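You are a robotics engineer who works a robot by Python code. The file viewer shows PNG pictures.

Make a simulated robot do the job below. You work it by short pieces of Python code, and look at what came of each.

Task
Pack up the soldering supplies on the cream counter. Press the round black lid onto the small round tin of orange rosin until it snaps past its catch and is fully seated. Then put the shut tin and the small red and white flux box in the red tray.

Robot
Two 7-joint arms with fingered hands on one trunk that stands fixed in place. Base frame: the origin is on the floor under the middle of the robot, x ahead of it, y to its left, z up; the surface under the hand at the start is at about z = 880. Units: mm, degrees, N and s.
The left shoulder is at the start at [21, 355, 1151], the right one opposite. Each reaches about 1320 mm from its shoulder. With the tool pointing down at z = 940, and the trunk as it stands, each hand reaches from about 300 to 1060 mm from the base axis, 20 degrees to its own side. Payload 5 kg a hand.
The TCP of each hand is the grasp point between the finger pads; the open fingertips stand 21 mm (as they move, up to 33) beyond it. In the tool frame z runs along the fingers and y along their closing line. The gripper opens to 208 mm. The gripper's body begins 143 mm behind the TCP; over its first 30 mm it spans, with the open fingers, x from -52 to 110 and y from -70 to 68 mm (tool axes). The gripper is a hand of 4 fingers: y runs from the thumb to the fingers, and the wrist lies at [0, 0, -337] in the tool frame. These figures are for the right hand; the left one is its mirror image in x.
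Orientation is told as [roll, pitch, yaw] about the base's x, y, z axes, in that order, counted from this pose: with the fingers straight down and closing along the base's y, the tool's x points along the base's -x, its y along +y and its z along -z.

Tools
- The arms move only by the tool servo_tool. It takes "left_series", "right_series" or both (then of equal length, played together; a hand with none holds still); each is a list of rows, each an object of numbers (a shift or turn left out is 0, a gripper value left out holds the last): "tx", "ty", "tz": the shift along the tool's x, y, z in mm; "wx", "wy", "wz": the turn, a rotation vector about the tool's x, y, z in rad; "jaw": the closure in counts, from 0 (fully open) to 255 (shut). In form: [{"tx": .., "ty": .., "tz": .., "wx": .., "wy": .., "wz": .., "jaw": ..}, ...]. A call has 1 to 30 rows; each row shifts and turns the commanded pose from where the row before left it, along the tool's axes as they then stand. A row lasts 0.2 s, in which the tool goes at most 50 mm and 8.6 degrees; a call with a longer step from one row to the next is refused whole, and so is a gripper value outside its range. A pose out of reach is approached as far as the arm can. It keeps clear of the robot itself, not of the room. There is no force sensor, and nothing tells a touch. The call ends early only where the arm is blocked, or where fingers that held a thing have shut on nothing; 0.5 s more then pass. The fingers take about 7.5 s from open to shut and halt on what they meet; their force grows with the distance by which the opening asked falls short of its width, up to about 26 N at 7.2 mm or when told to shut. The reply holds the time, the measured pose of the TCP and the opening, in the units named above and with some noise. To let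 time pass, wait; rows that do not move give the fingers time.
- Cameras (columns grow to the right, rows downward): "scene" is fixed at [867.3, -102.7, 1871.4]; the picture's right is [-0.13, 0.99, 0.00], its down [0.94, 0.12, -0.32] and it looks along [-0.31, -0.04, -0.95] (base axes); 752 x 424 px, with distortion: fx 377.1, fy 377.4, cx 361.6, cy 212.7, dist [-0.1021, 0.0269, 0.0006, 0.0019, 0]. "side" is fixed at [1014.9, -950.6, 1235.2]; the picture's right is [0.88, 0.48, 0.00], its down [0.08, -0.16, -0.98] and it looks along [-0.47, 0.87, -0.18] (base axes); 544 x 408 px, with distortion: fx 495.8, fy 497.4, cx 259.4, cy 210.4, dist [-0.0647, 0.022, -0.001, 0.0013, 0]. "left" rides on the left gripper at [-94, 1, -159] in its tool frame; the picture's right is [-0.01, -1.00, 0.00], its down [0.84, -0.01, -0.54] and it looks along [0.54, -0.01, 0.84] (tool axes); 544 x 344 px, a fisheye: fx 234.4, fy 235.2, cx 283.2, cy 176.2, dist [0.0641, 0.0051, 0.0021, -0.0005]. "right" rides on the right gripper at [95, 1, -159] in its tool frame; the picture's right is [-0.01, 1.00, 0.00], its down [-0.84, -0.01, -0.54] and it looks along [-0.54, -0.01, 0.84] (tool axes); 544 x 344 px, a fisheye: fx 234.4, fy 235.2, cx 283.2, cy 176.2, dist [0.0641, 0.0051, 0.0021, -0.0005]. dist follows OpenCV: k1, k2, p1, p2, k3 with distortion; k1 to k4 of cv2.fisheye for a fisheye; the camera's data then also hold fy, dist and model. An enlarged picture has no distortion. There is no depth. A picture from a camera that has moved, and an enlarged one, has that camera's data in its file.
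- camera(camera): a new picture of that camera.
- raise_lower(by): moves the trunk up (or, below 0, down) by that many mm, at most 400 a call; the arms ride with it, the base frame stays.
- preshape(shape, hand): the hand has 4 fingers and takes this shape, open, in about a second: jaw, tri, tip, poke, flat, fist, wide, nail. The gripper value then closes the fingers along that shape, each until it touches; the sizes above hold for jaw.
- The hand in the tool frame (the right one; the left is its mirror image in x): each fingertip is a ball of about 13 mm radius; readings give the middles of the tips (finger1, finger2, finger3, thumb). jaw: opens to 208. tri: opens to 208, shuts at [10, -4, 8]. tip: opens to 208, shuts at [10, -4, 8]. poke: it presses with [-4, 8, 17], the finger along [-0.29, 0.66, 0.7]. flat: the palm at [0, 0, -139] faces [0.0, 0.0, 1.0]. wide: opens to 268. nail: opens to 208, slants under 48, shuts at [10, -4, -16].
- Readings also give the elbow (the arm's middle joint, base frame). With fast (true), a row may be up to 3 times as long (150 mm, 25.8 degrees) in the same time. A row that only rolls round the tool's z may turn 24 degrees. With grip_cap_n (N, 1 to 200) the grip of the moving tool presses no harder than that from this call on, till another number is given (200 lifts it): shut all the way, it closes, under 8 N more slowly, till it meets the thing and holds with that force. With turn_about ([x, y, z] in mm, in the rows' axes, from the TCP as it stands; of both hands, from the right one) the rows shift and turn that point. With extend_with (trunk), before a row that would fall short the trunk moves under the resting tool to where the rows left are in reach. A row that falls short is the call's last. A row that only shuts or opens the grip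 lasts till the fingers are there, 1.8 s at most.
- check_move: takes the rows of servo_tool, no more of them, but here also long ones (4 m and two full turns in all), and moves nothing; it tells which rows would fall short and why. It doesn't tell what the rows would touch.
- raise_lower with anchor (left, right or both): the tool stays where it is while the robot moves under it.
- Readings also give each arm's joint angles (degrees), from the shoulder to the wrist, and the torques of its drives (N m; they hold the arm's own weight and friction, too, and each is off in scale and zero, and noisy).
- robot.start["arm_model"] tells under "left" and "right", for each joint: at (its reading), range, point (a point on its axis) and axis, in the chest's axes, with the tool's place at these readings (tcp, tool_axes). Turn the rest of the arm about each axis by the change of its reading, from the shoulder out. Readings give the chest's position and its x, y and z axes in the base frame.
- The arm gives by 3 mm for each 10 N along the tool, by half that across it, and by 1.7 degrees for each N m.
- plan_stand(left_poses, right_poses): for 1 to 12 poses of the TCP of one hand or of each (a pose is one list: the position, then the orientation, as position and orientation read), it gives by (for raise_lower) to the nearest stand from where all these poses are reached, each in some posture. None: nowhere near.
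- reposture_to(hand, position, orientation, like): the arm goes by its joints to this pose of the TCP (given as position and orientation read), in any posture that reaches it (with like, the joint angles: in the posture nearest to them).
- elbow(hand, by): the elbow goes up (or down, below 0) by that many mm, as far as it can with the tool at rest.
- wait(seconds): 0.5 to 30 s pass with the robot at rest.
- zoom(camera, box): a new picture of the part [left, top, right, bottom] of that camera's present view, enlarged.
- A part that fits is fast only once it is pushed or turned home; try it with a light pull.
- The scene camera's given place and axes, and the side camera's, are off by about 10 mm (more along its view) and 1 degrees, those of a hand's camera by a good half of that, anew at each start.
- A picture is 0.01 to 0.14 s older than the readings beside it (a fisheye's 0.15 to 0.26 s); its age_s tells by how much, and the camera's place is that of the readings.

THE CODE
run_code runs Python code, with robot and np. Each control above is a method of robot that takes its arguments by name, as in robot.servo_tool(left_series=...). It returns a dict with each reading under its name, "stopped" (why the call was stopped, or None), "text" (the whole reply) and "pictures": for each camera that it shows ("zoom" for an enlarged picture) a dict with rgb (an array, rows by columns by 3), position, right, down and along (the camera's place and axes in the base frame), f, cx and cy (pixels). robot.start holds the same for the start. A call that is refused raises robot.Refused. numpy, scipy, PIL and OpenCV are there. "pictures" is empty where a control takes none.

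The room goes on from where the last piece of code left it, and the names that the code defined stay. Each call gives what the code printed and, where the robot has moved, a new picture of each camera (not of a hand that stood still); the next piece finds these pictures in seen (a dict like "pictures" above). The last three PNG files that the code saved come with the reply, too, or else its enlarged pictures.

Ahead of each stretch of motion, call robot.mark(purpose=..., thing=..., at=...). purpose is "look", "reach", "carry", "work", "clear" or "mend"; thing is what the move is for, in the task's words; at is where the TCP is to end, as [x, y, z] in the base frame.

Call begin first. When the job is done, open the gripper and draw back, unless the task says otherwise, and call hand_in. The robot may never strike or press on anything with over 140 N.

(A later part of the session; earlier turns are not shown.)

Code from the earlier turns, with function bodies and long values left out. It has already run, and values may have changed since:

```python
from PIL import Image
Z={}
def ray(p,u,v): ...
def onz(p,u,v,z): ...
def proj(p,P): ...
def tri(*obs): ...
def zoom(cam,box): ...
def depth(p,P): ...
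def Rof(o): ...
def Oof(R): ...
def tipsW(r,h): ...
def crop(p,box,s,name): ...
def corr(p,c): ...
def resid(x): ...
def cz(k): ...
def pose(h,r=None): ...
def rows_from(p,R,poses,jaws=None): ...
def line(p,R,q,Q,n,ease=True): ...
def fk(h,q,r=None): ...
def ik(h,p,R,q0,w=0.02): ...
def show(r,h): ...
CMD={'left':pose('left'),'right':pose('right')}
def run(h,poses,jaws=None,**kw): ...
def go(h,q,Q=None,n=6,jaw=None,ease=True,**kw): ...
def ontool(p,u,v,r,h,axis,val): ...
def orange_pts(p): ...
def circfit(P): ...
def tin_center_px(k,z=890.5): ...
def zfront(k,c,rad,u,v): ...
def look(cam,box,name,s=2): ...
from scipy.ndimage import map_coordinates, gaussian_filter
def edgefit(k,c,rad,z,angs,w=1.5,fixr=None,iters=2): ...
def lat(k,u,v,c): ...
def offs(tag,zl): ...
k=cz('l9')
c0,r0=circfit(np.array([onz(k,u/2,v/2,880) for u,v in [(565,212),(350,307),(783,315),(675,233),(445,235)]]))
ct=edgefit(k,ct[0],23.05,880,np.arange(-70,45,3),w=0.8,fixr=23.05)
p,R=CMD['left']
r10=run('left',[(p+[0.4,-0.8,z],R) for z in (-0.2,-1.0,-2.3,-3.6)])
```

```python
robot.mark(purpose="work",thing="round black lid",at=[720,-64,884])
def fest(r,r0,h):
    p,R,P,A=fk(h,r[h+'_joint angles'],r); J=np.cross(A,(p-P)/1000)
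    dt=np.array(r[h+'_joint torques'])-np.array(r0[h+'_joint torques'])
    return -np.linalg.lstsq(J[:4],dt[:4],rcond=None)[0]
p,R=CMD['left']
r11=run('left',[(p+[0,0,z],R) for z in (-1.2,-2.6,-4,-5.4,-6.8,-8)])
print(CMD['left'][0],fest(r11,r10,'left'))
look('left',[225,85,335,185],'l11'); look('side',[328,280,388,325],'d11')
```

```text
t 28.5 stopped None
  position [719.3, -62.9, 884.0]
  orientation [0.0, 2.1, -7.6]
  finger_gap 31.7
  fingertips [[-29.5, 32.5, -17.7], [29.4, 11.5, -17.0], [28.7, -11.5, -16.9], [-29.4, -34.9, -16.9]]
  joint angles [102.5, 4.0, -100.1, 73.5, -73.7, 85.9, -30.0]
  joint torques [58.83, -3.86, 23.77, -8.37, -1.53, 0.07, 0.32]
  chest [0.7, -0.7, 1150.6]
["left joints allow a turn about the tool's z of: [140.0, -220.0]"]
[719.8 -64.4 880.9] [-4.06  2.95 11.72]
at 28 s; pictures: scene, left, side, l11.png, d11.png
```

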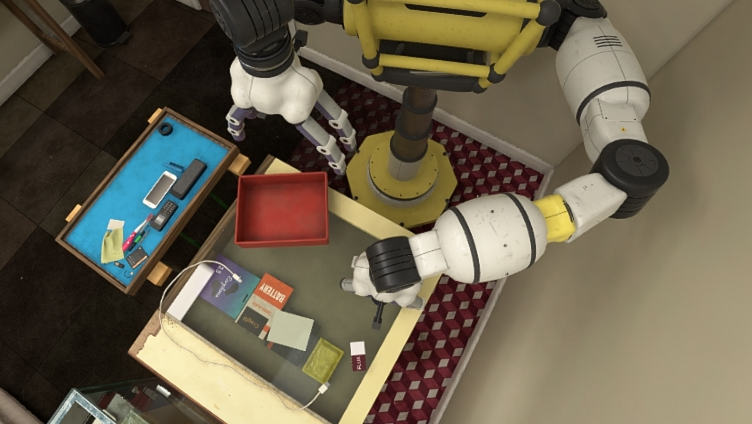

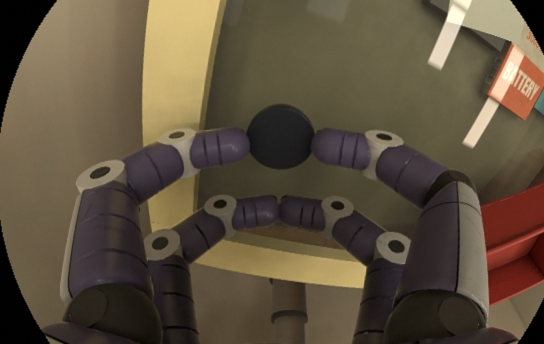

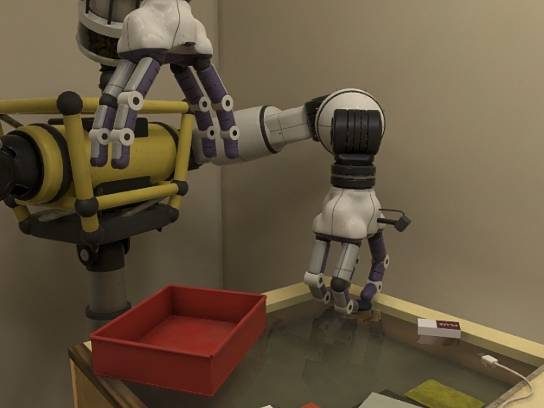

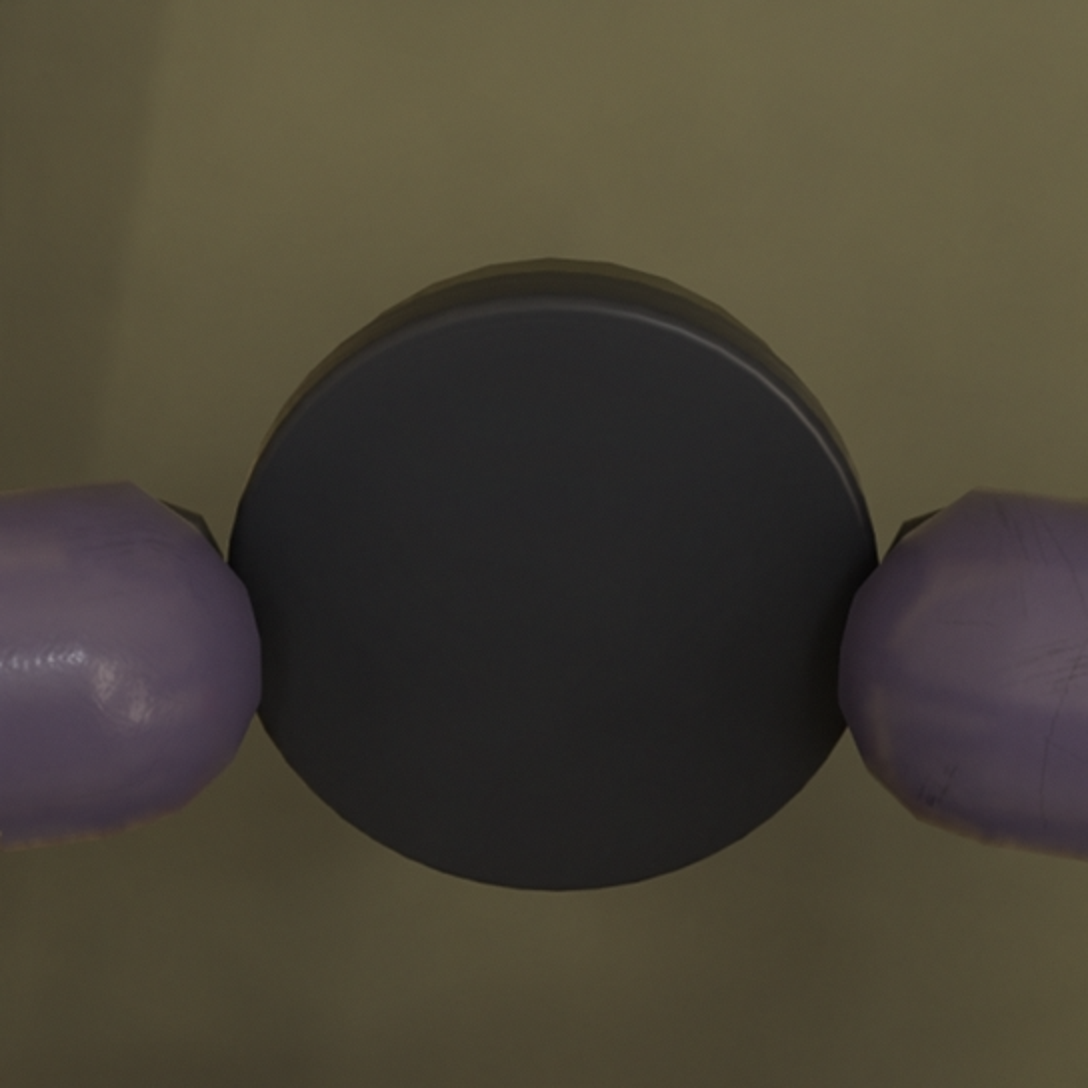

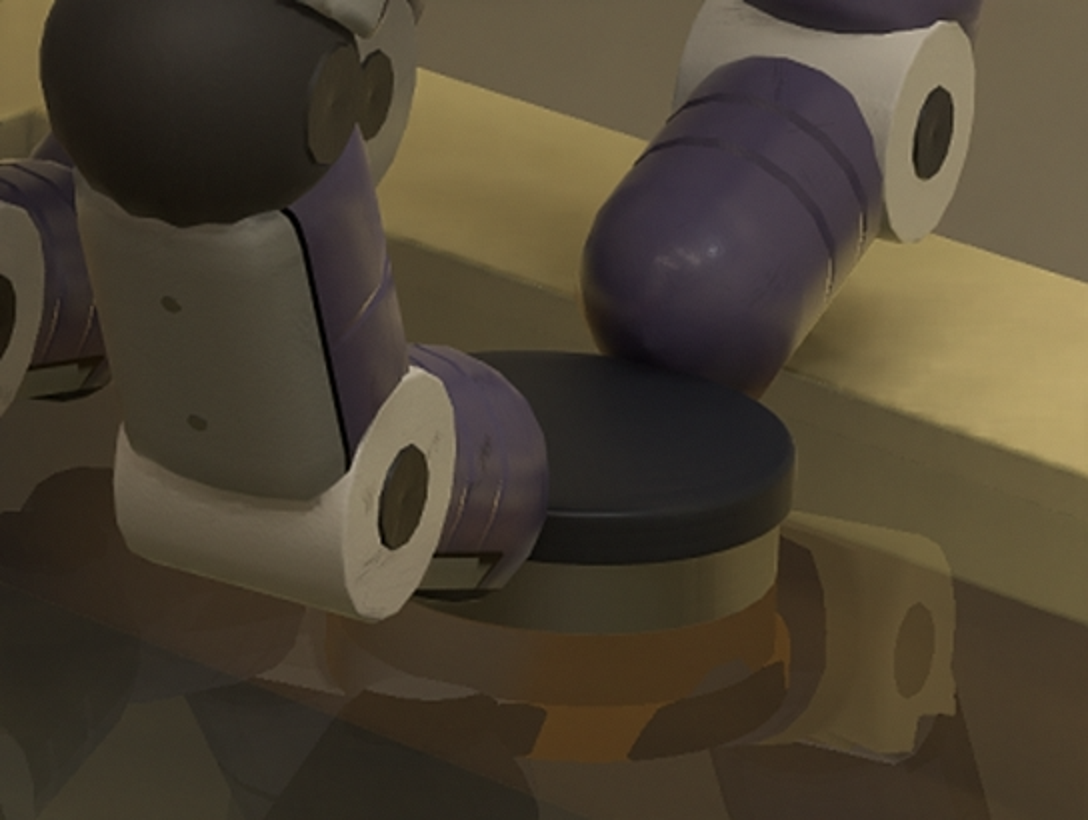

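```python
p,R=CMD['left']
r12=run('left',[(p+[0,0,z],R) for z in (-1.5,-3,-4.5,-6,-7.5,-9)])
print(CMD['left'][0],fest(r12,r10,'left'),tipsW(r12,'left'))
look('left',[225,85,335,185],'l12'); look('side',[328,280,388,325],'d12')
```

```text
t 29.9 stopped None
  position [720.2, -65.5, 878.9]
  orientation [0.0, 1.9, -8.1]
  finger_gap 32.2
  fingertips [[-28.9, 33.8, -17.5], [29.4, 11.5, -17.0], [28.7, -11.5, -16.9], [-29.4, -35.9, -18.2]]
  joint angles [102.3, 4.0, -100.2, 73.7, -74.1, 85.5, -30.3]
  joint torques [51.34, -5.12, 18.73, -6.07, -1.25, 0.61, 0.16]
  chest [-0.7, -0.8, 1151.3]
["left joints allow a turn about the tool's z of: [140.0, -220.0]"]
[719.8 -64.4 871.9] [-1.24  1.57 21.51] [[ 754.13  -36.19  895.43]
 [ 693.29  -50.05  896.87]
 [ 690.74  -72.92  896.74]
 [ 744.83 -105.27  896.12]]
at 30 s; pictures: scene, left, side, l12.png, d12.png
```

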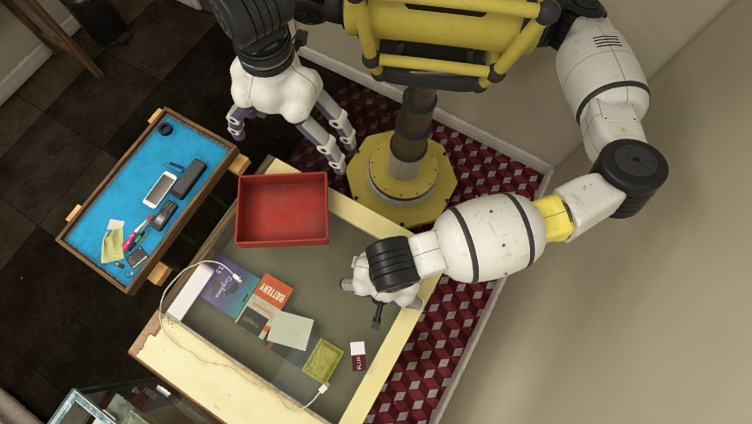

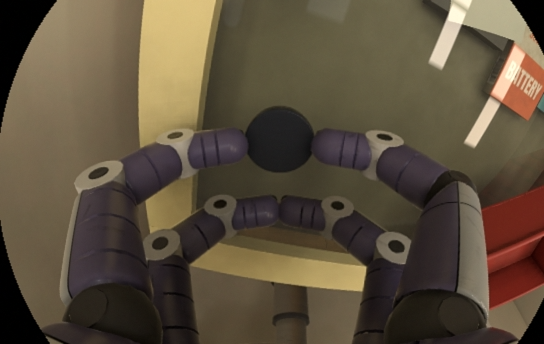

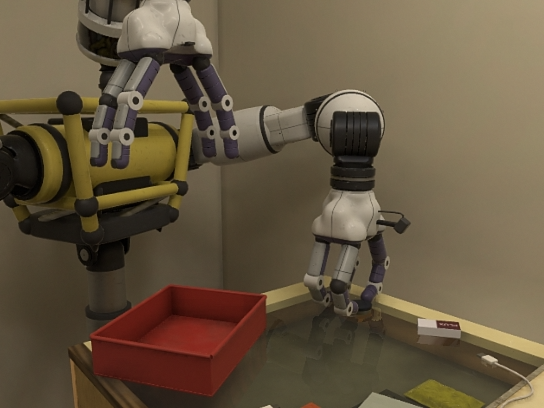

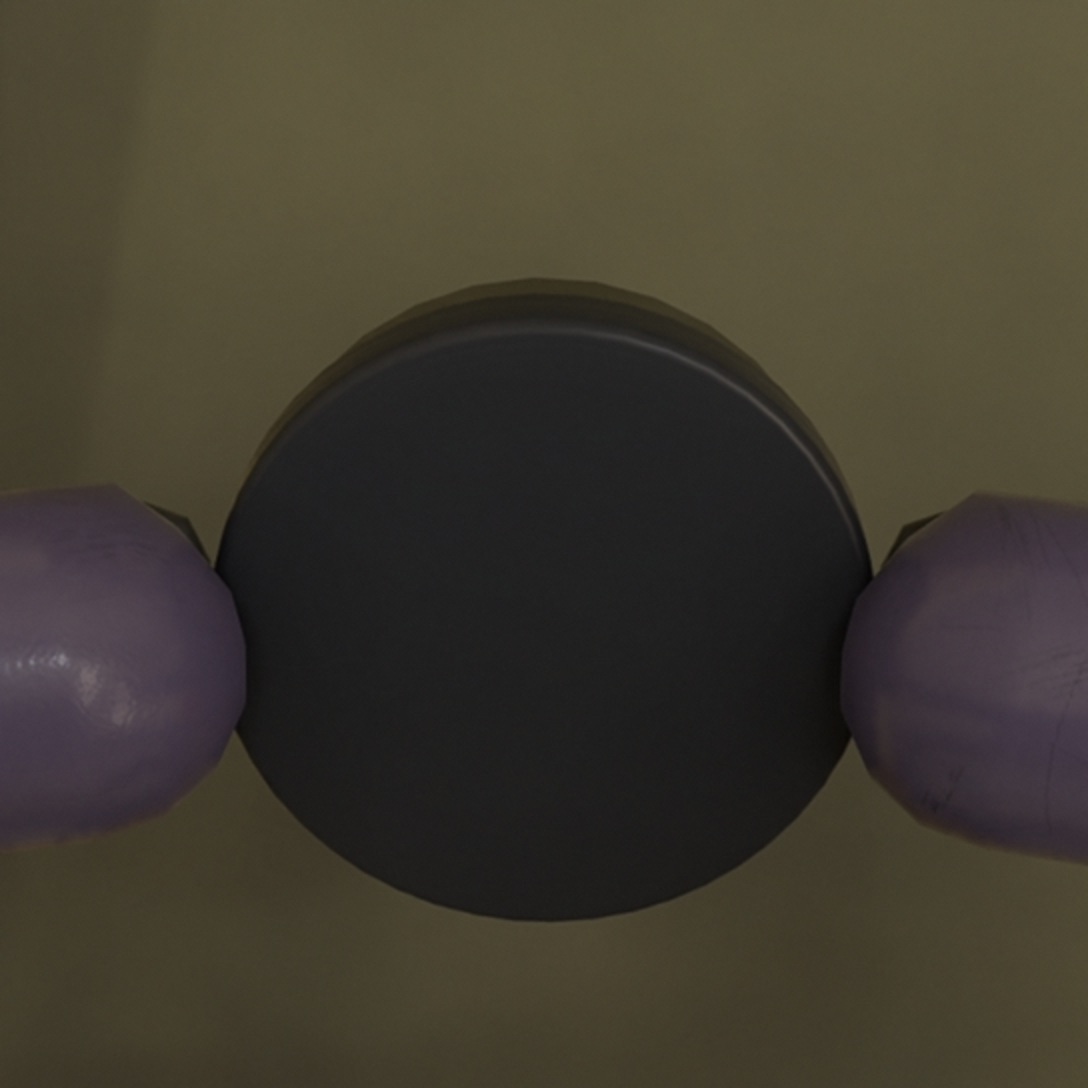

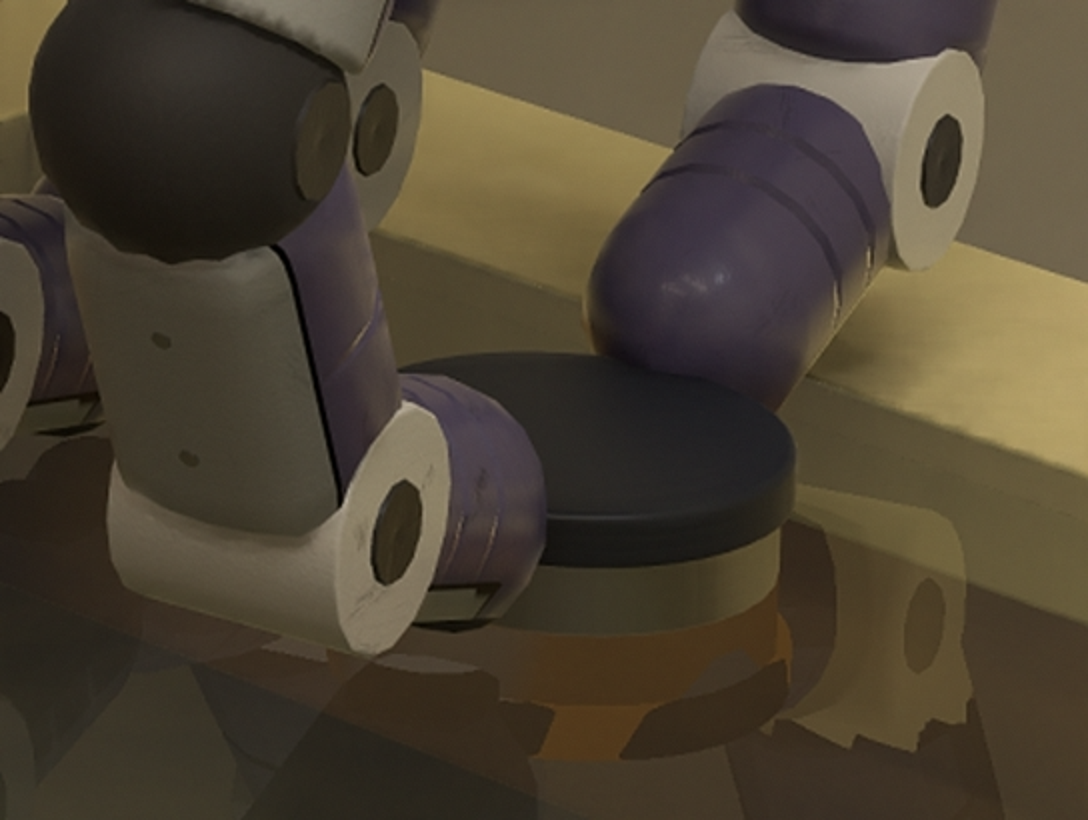

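```python
robot.mark(purpose="reach",thing="top of the round black lid",at=[720,-64,896])
p,R=CMD['left']; x,y=p[:2]
P=lambda z:(np.array([x,y,z]),R)
r13=run('left',[P(876),P(880),P(882),P(882)],[None,None,190,190],grip_cap_n=200)
print(tipsW(r13,'left'))
look('side',[328,280,388,325],'d13')
assert r13['left_finger_gap']>50
r14=run('left',[P(886),P(892),P(897),P(899),P(899)],[None,None,None,231,231])
print(tipsW(r14,'left'))
look('left',[225,85,335,185],'l14'); look('side',[328,280,388,325],'d14')
```

```text
t 31.1 stopped None
  position [720.9, -64.2, 895.1]
  orientation [-0.5, 1.4, -8.1]
  finger_gap 31.2
  fingertips [[-29.3, 38.6, 0.0], [29.0, 34.4, -12.1], [28.9, -34.4, -12.0], [-29.1, -34.7, 1.0]]
  joint angles [103.0, 4.5, -99.5, 74.0, -73.8, 85.8, -30.4]
  joint torques [43.61, -8.22, 14.18, -6.21, -1.32, 0.36, 0.18]
  chest [-1.3, 0.7, 1150.8]
["left joints allow a turn about the tool's z of: [140.0, -220.0]"]
[[ 755.33  -30.11  894.05]
 [ 697.34  -26.    907.6 ]
 [ 687.76  -94.12  908.1 ]
 [ 744.79 -102.66  893.69]]
Traceback (most recent call last):
  File "code30", line 8, in <module>
    assert r13['left_finger_gap']>50
           ^^^^^^^^^^^^^^^^^^^^^^^^^
AssertionError
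at 31 s; pictures: scene, left, side, d13.png
```

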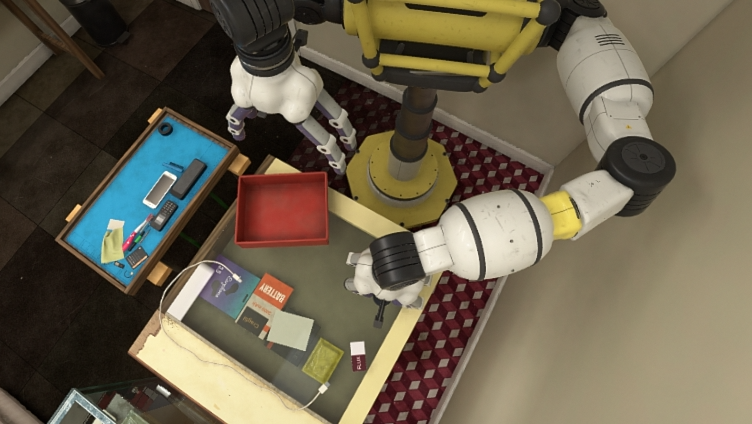

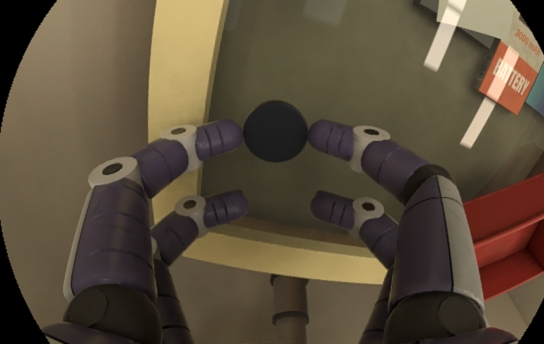

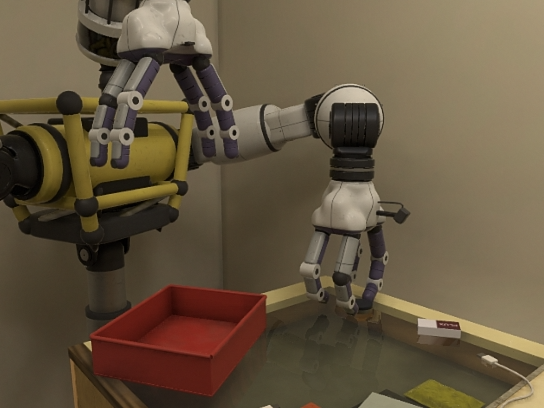

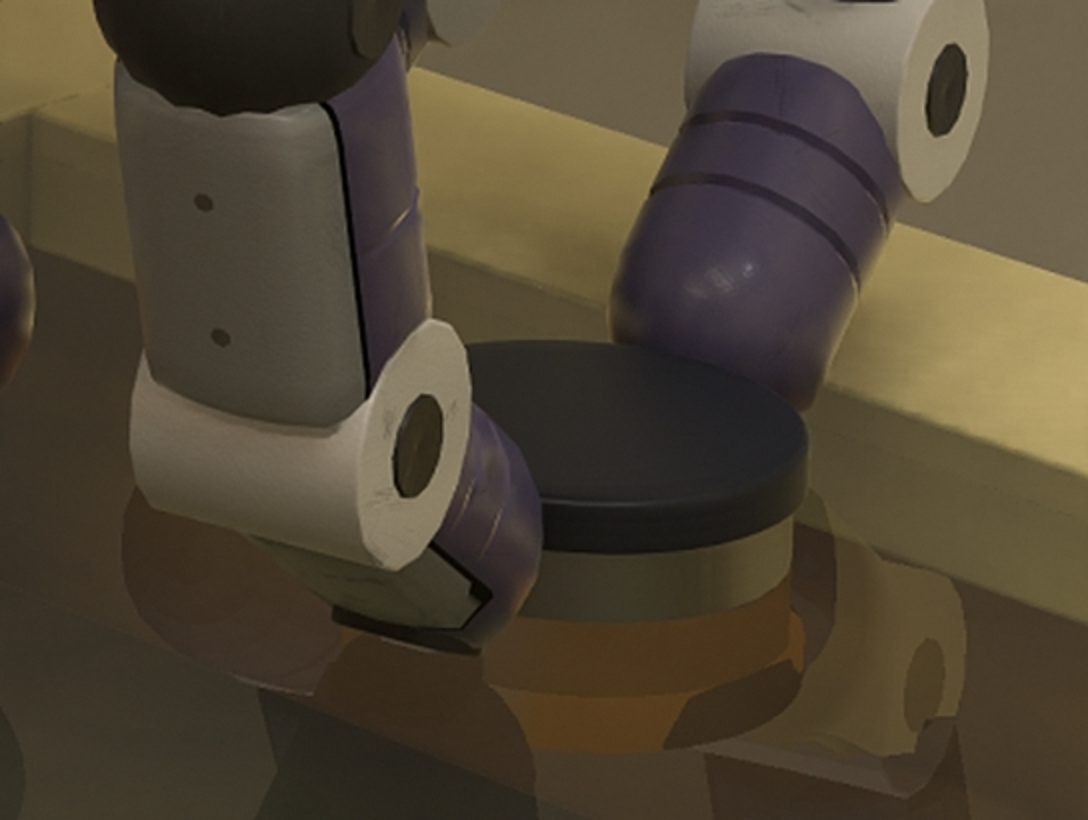

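```python
r14=run('left',[P(887),P(893),P(899),P(904),P(907)])
print(tipsW(r14,'left'),fest(r14,r10,'left'))
look('left',[205,75,345,185],'l14'); look('side',[328,280,388,325],'d14')
```

```text
t 33.0 stopped None
  position [718.9, -65.0, 907.1]
  orientation [0.1, 2.8, -8.0]
  finger_gap 51.9
  fingertips [[-29.0, 38.7, -11.5], [29.1, 38.6, -11.3], [28.7, -38.9, -11.5], [-28.8, -39.2, -9.8]]
  joint angles [103.5, 3.7, -99.0, 72.2, -72.4, 88.2, -31.2]
  joint torques [68.02, -2.27, 28.45, -8.9, -1.0, 0.83, 0.03]
  chest [1.1, -0.8, 1150.7]
["left joints allow a turn about the tool's z of: [140.0, -220.0]"]
[[ 753.53  -30.81  917.24]
 [ 696.04  -22.83  919.88]
 [ 685.65  -99.63  919.92]
 [ 742.4  -107.9   915.41]] [-0.93 -0.21 -2.07]
at 33 s; pictures: scene, left, side, l14.png, d14.png
```

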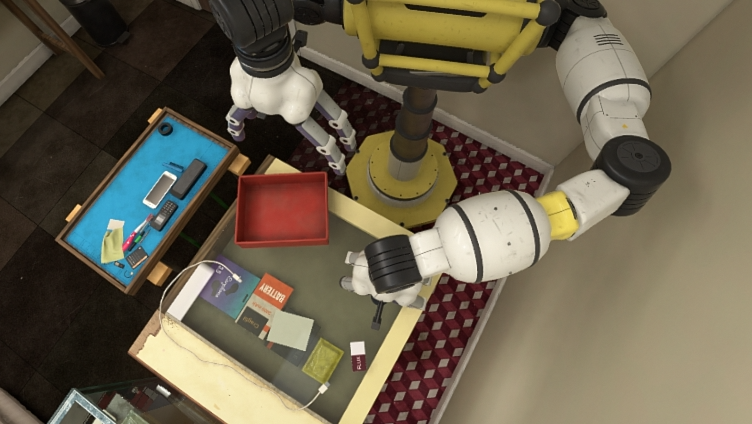

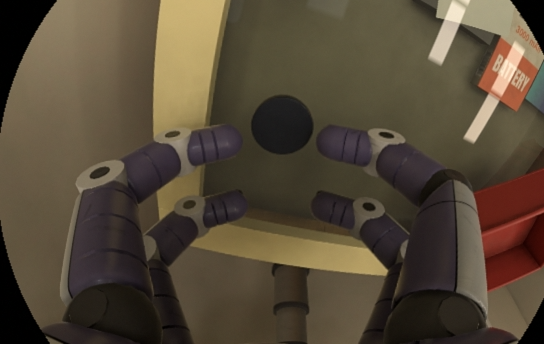

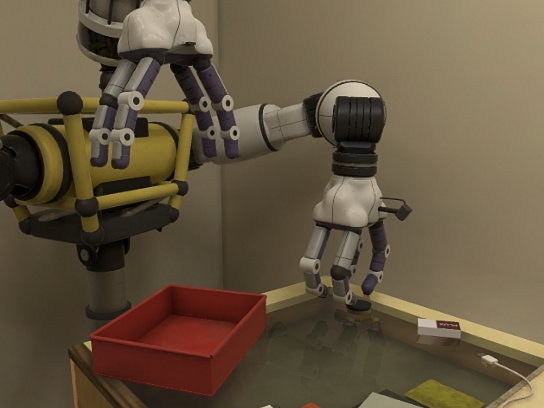

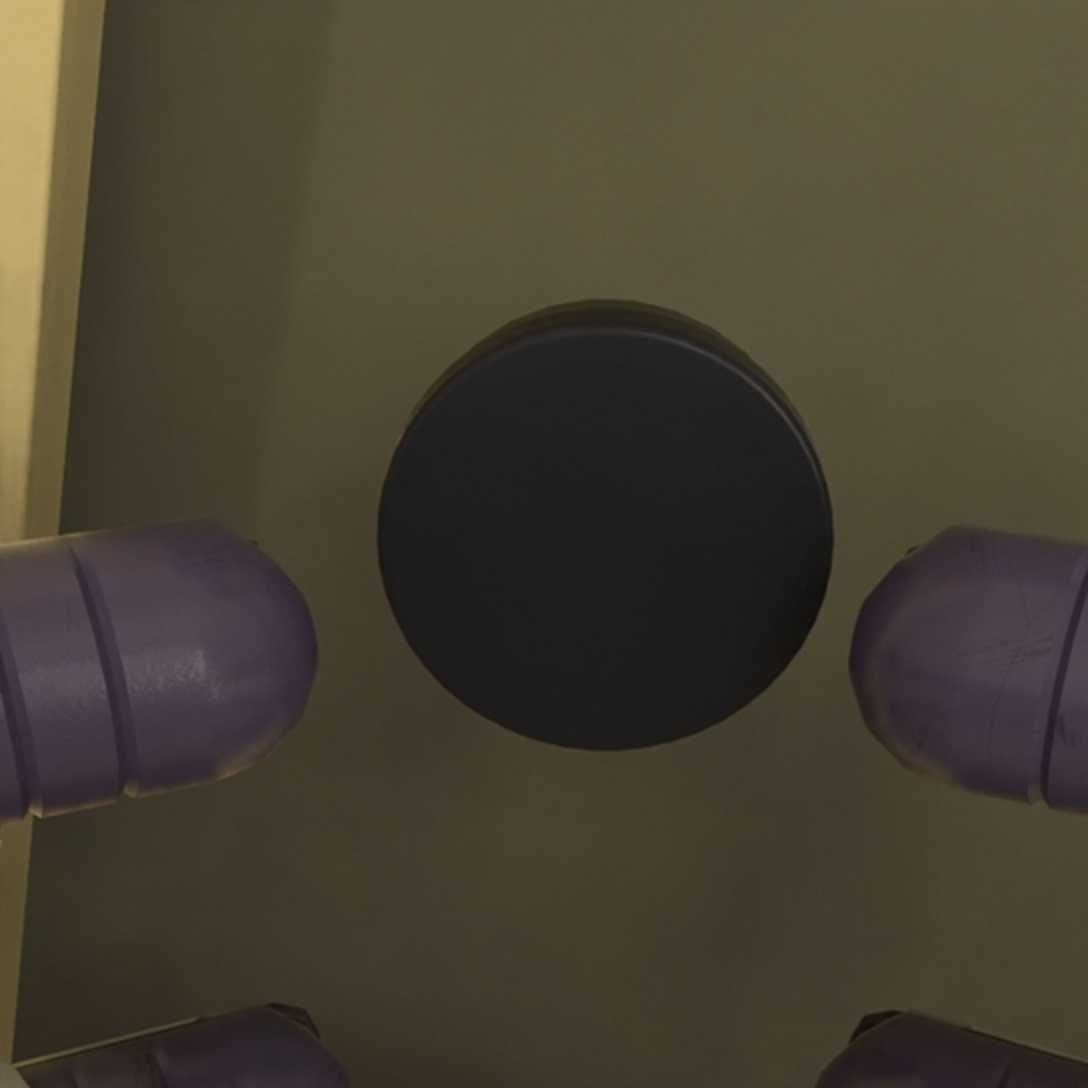

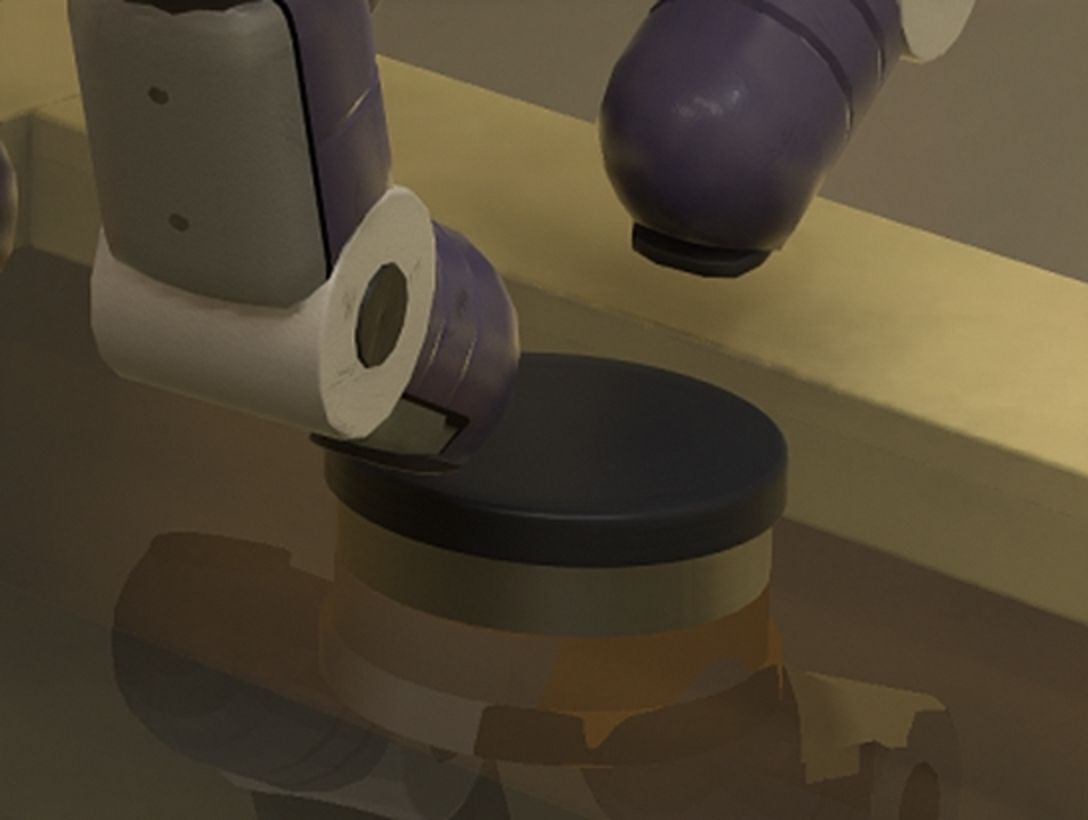

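```python
k=cz('l14')
c1,rr=circfit(np.array([onz(k,u/2,v/2,893.3) for u,v in [(605,750),(378,535),(833,530),(440,688),(765,685)]]))
cl=edgefit(k,c1,rr,893.3,np.arange(85,260,4),w=0.8); print(c1,rr,cl)
mid=tipsW(r14,'left')[[0,3]].mean(0); print(mid)
def wall(name,c):
    k=cz(name); o=k['position']; a0=np.degrees(np.arctan2(o[1]-c[1],o[0]-c[0]))
    ct=edgefit(k,c,23.05,879.6,a0+np.arange(-15,85,3),w=4,fixr=23.05); c=ct[0]
    im=gaussian_filter(k['rgb'].astype(float).sum(2),0.7); out=[]
    for da in (-50,-25,0,25,50):
        a=np.radians(a0+da); zs=np.arange(883,890.5,0.02)
        uv=proj(k,np.c_[np.full(len(zs),c[0]+24.6*np.cos(a)),np.full(len(zs),c[1]+24.6*np.sin(a)),zs])
        g=np.gradient(map_coordinates(im,[uv[:,1],uv[:,0]],order=3)); out.append(round(zs[np.argmin(g)]-879.6,2))
    print(name,ct,'lid bottom above glass',np.array(out))
for nme in ('d10','d11','d12','d14'): wall(nme,[749,-69])
q=CMD['left'][0].copy(); q[:2]+=np.clip(cl[0]-mid[:2],-4,4)-[0.7,0.3]; print(q)
x,y=q[:2]
robot.mark(purpose="work",thing="round black lid",at=[float(x),float(y),887])
r15=run('left',[P(z) for z in (906.5,905.5,904,902,899.5,897,895,894)],[231]*8)
print(tipsW(r15,'left'))
look('left',[205,75,345,185],'l15'); look('side',[328,280,388,325],'d15')
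```

```text
[748.49 -69.13] 24.46703528012743 (array([748.56, -69.22]), np.float64(24.48), 0.019)
[747.96 -69.36 916.33]
d10 (array([749.21, -70.04]), 23.05, 0.062) lid bottom above glass [10.88 10.88  9.56  9.46  9.52]
d11 (array([750.07, -70.15]), 23.05, 0.111) lid bottom above glass [6.48 7.24 8.24 8.2  8.3 ]
d12 (array([750.36, -70.34]), 23.05, 0.189) lid bottom above glass [6.92 3.86 8.04 8.02 8.18]
d14 (array([749.6 , -71.49]), 23.05, 0.061) lid bottom above glass [8.48 8.46 8.38 8.28 8.4 ]
[719.7  -64.56 907.  ]
t 35.8 stopped None
  position [719.1, -63.3, 895.0]
  orientation [0.3, 3.0, -8.0]
  finger_gap 18.7
  fingertips [[-28.4, 22.3, -16.6], [29.0, 21.7, -15.5], [28.9, -21.7, -15.9], [-28.9, -23.2, -14.5]]
  joint angles [102.7, 3.8, -99.4, 72.5, -73.0, 87.5, -31.1]
  joint torques [66.46, -3.04, 29.2, -8.14, -1.07, 0.55, 0.14]
  chest [1.0, -0.8, 1150.7]
["left joints allow a turn about the tool's z of: [140.0, -220.0]"]
[[751.14 -45.37 910.21]
 [694.24 -37.98 912.11]
 [688.31 -80.97 912.28]
 [745.19 -90.47 907.85]]
at 36 s; pictures: scene, left, side, l15.png, d15.png
```

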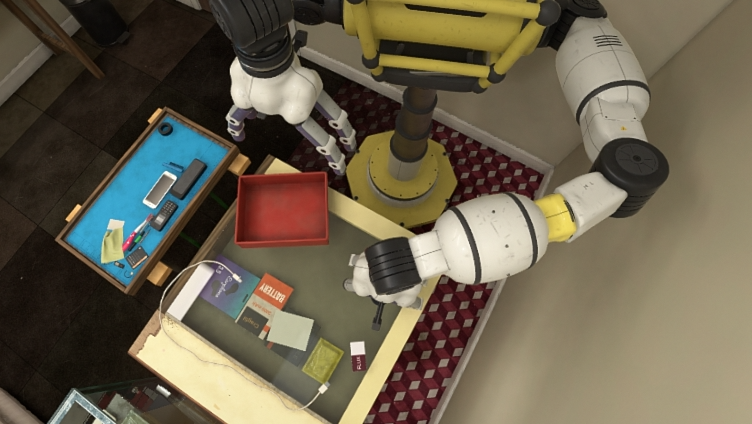

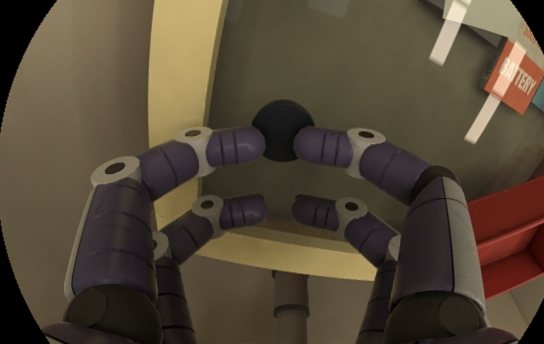

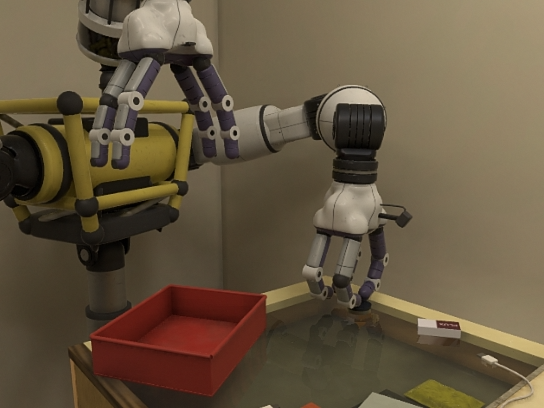

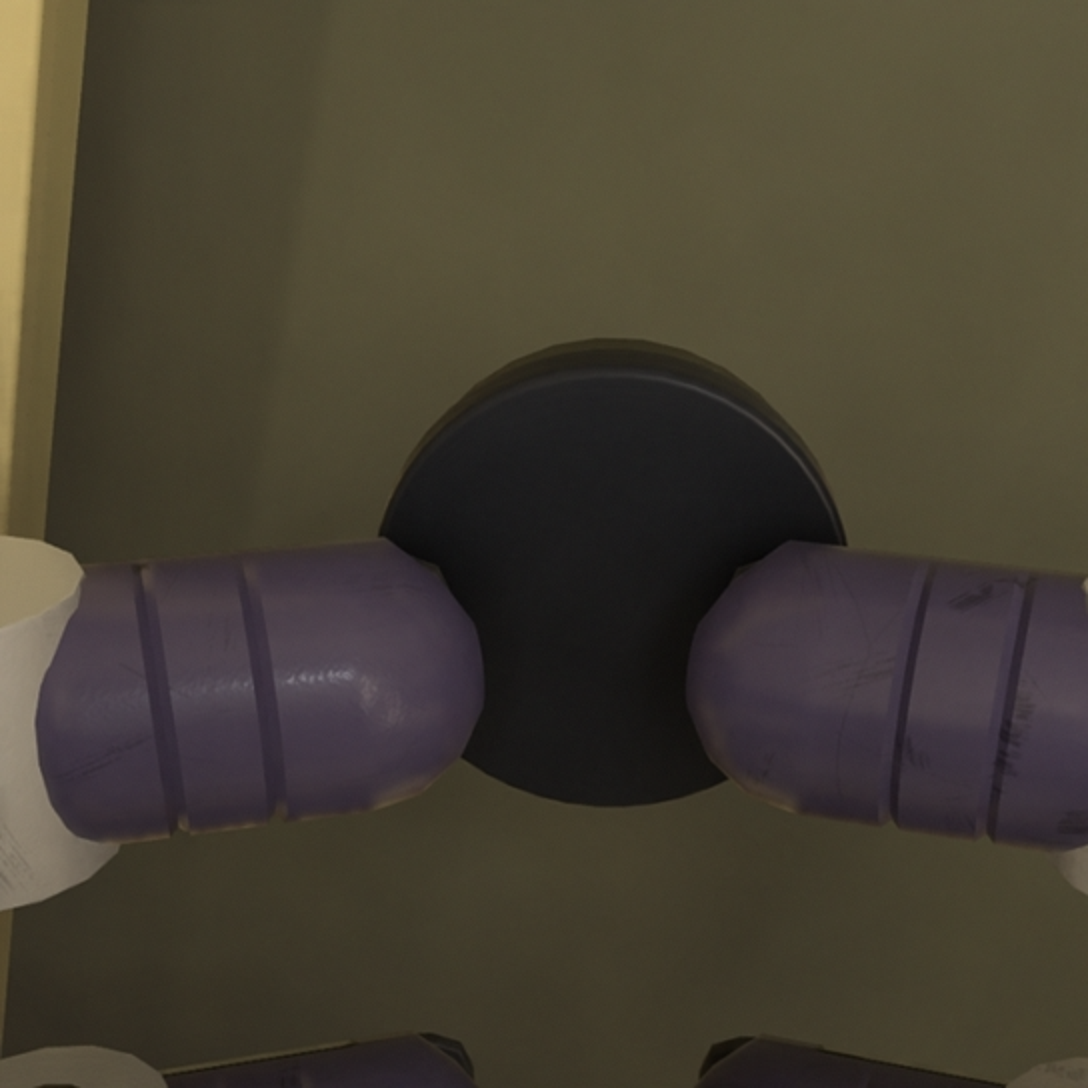

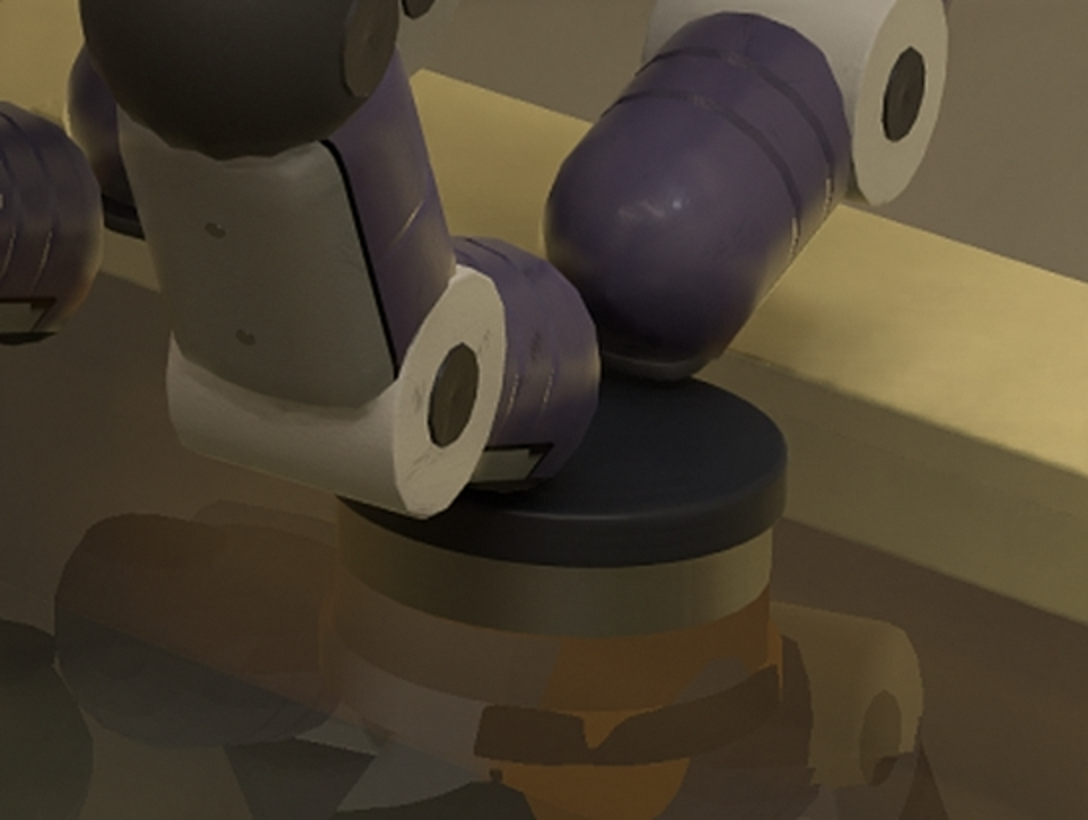

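```python
y-=1.8
r16=run('left',[P(z) for z in (893.7,892,889.5,886.5,883.5,880.5,877.5,875,873.5)])
print(CMD['left'][0],fest(r16,r15,'left'),tipsW(r16,'left'))
look('left',[205,75,345,185],'l16'); look('side',[328,280,388,325],'d16'); wall('d16',[749.6,-71])
```

```text
t 38.0 stopped None
  position [721.2, -66.9, 889.7]
  orientation [-0.1, 0.9, -8.0]
  finger_gap 21.0
  fingertips [[-29.6, 22.7, -16.7], [29.0, 21.7, -15.5], [28.7, -22.8, -15.9], [-28.5, -21.9, -16.8]]
  joint angles [102.7, 4.1, -99.7, 74.2, -74.7, 85.6, -29.7]
  joint torques [41.43, -5.19, 11.3, -5.71, -2.46, -0.19, 0.14]
  chest [0.0, 0.6, 1150.6]
["left joints allow a turn about the tool's z of: [140.0, -220.0]"]
[719.7  -66.36 873.5 ] [-4.62  0.55 37.78] [[753.93 -48.55 905.89]
 [695.75 -41.38 905.62]
 [689.86 -85.49 906.09]
 [746.64 -92.56 906.09]]
d16 (array([750.47, -71.43]), 23.05, 0.182) lid bottom above glass [6.2  7.96 7.86 7.86 7.96]
at 38 s; pictures: scene, left, side, l16.png, d16.png
```

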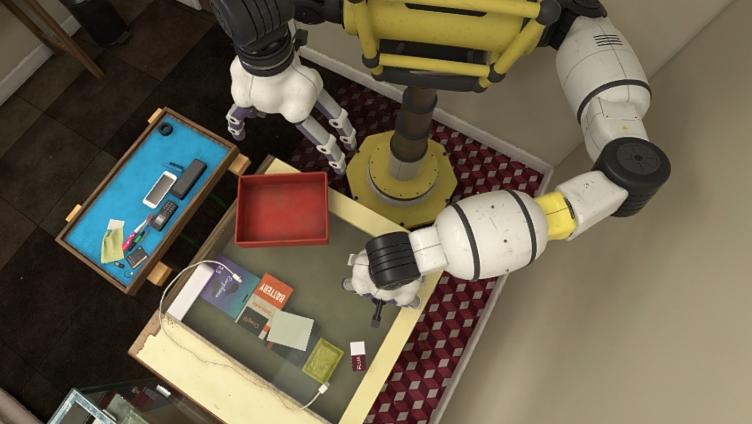

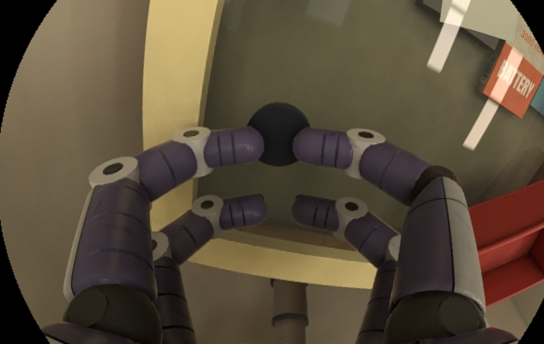

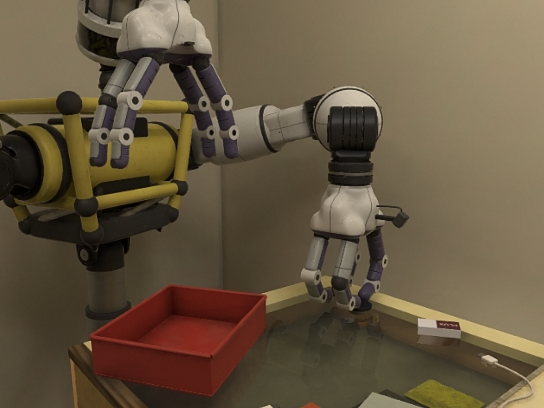

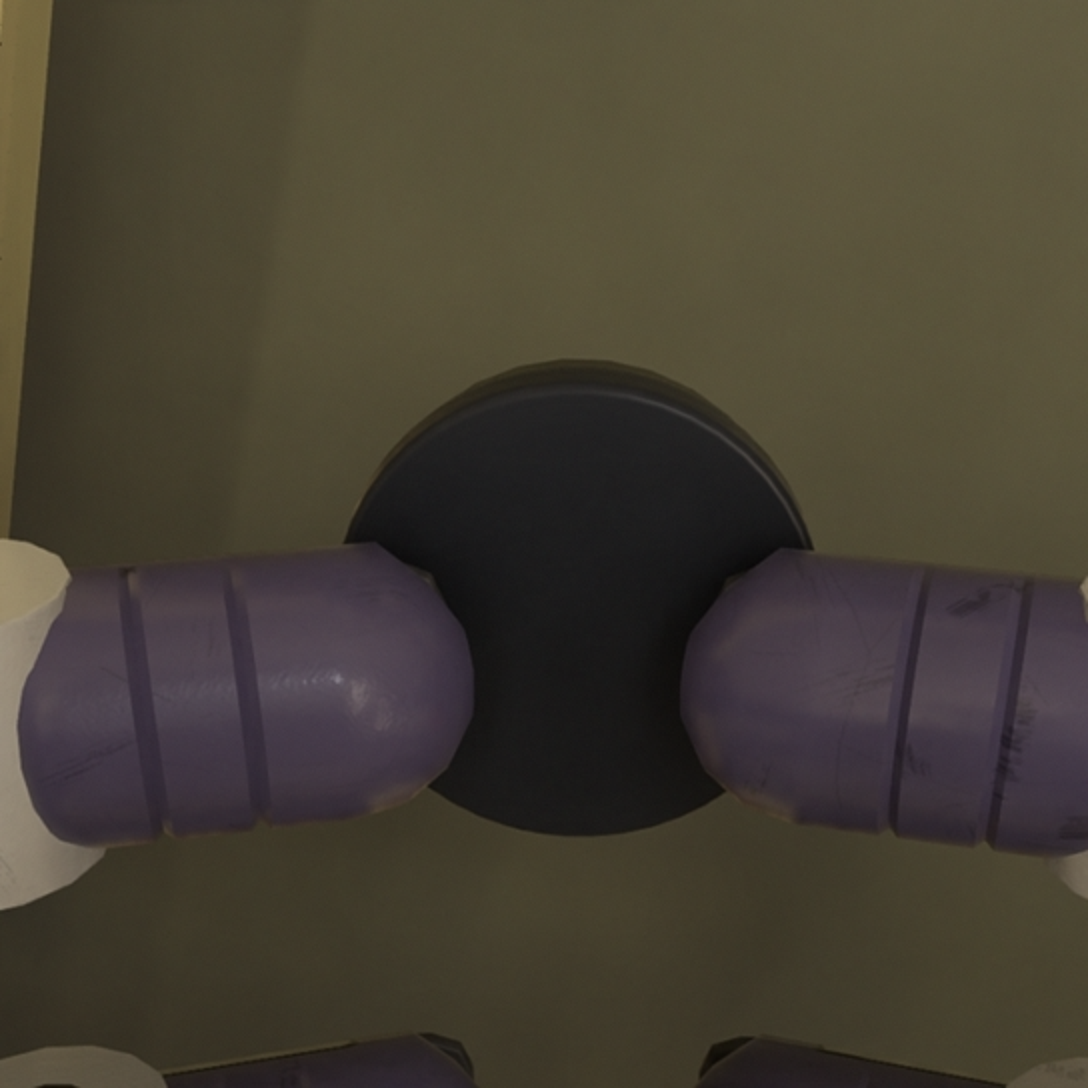

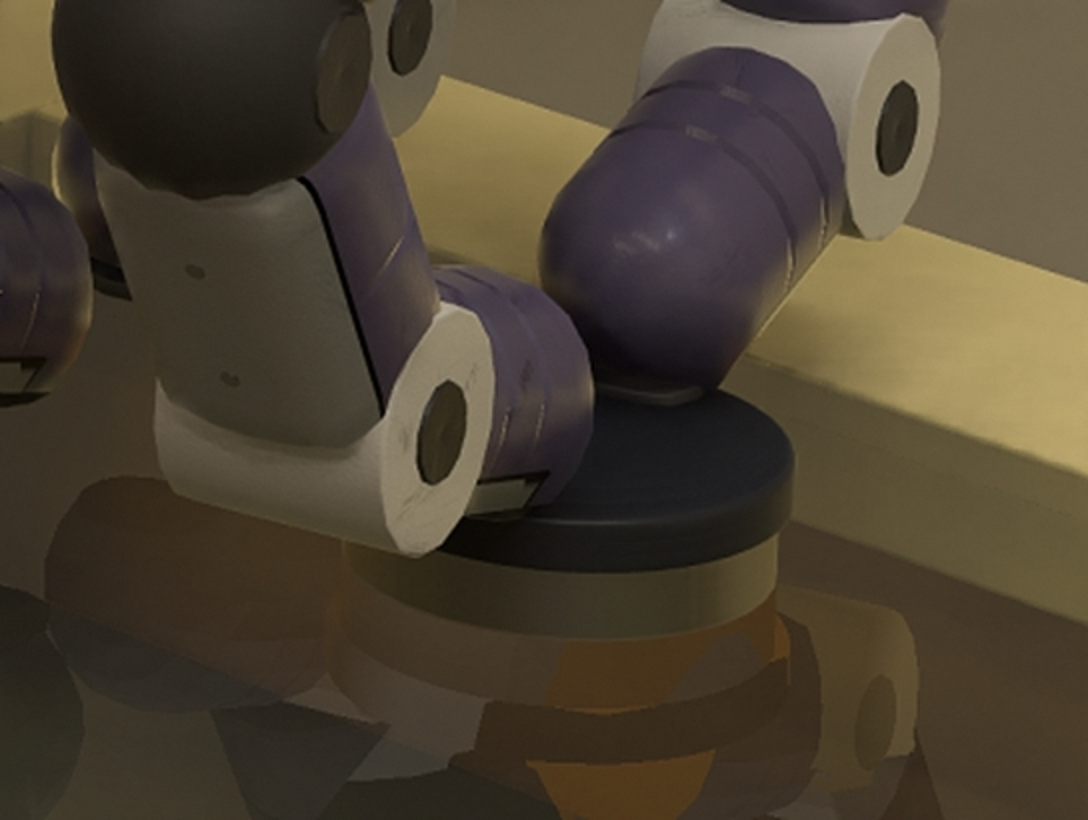

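```python
def enh(name,box,s,out,sg=0.8):
    a=Z[name]['rgb'][box[1]:box[3],box[0]:box[2]].astype(float)
    a=np.stack([gaussian_filter(a[...,i],sg) for i in range(3)],-1)
    lo=np.percentile(a,0.5,axis=(0,1)); hi=np.percentile(a,97,axis=(0,1))
    a=np.clip((a-lo)/(hi-lo),0,1)*255
    Image.fromarray(a.astype(np.uint8)).resize((a.shape[1]*s,a.shape[0]*s),Image.BICUBIC).save(out)
enh('d7',(190,340,430,410),5,'e1.png',1.2)
enh('d8',(130,290,420,410),4,'e2.png')
enh('d14',(140,160,420,400),4,'e3.png')
```

```text
at 38 s; pictures: e1.png, e2.png, e3.png
```

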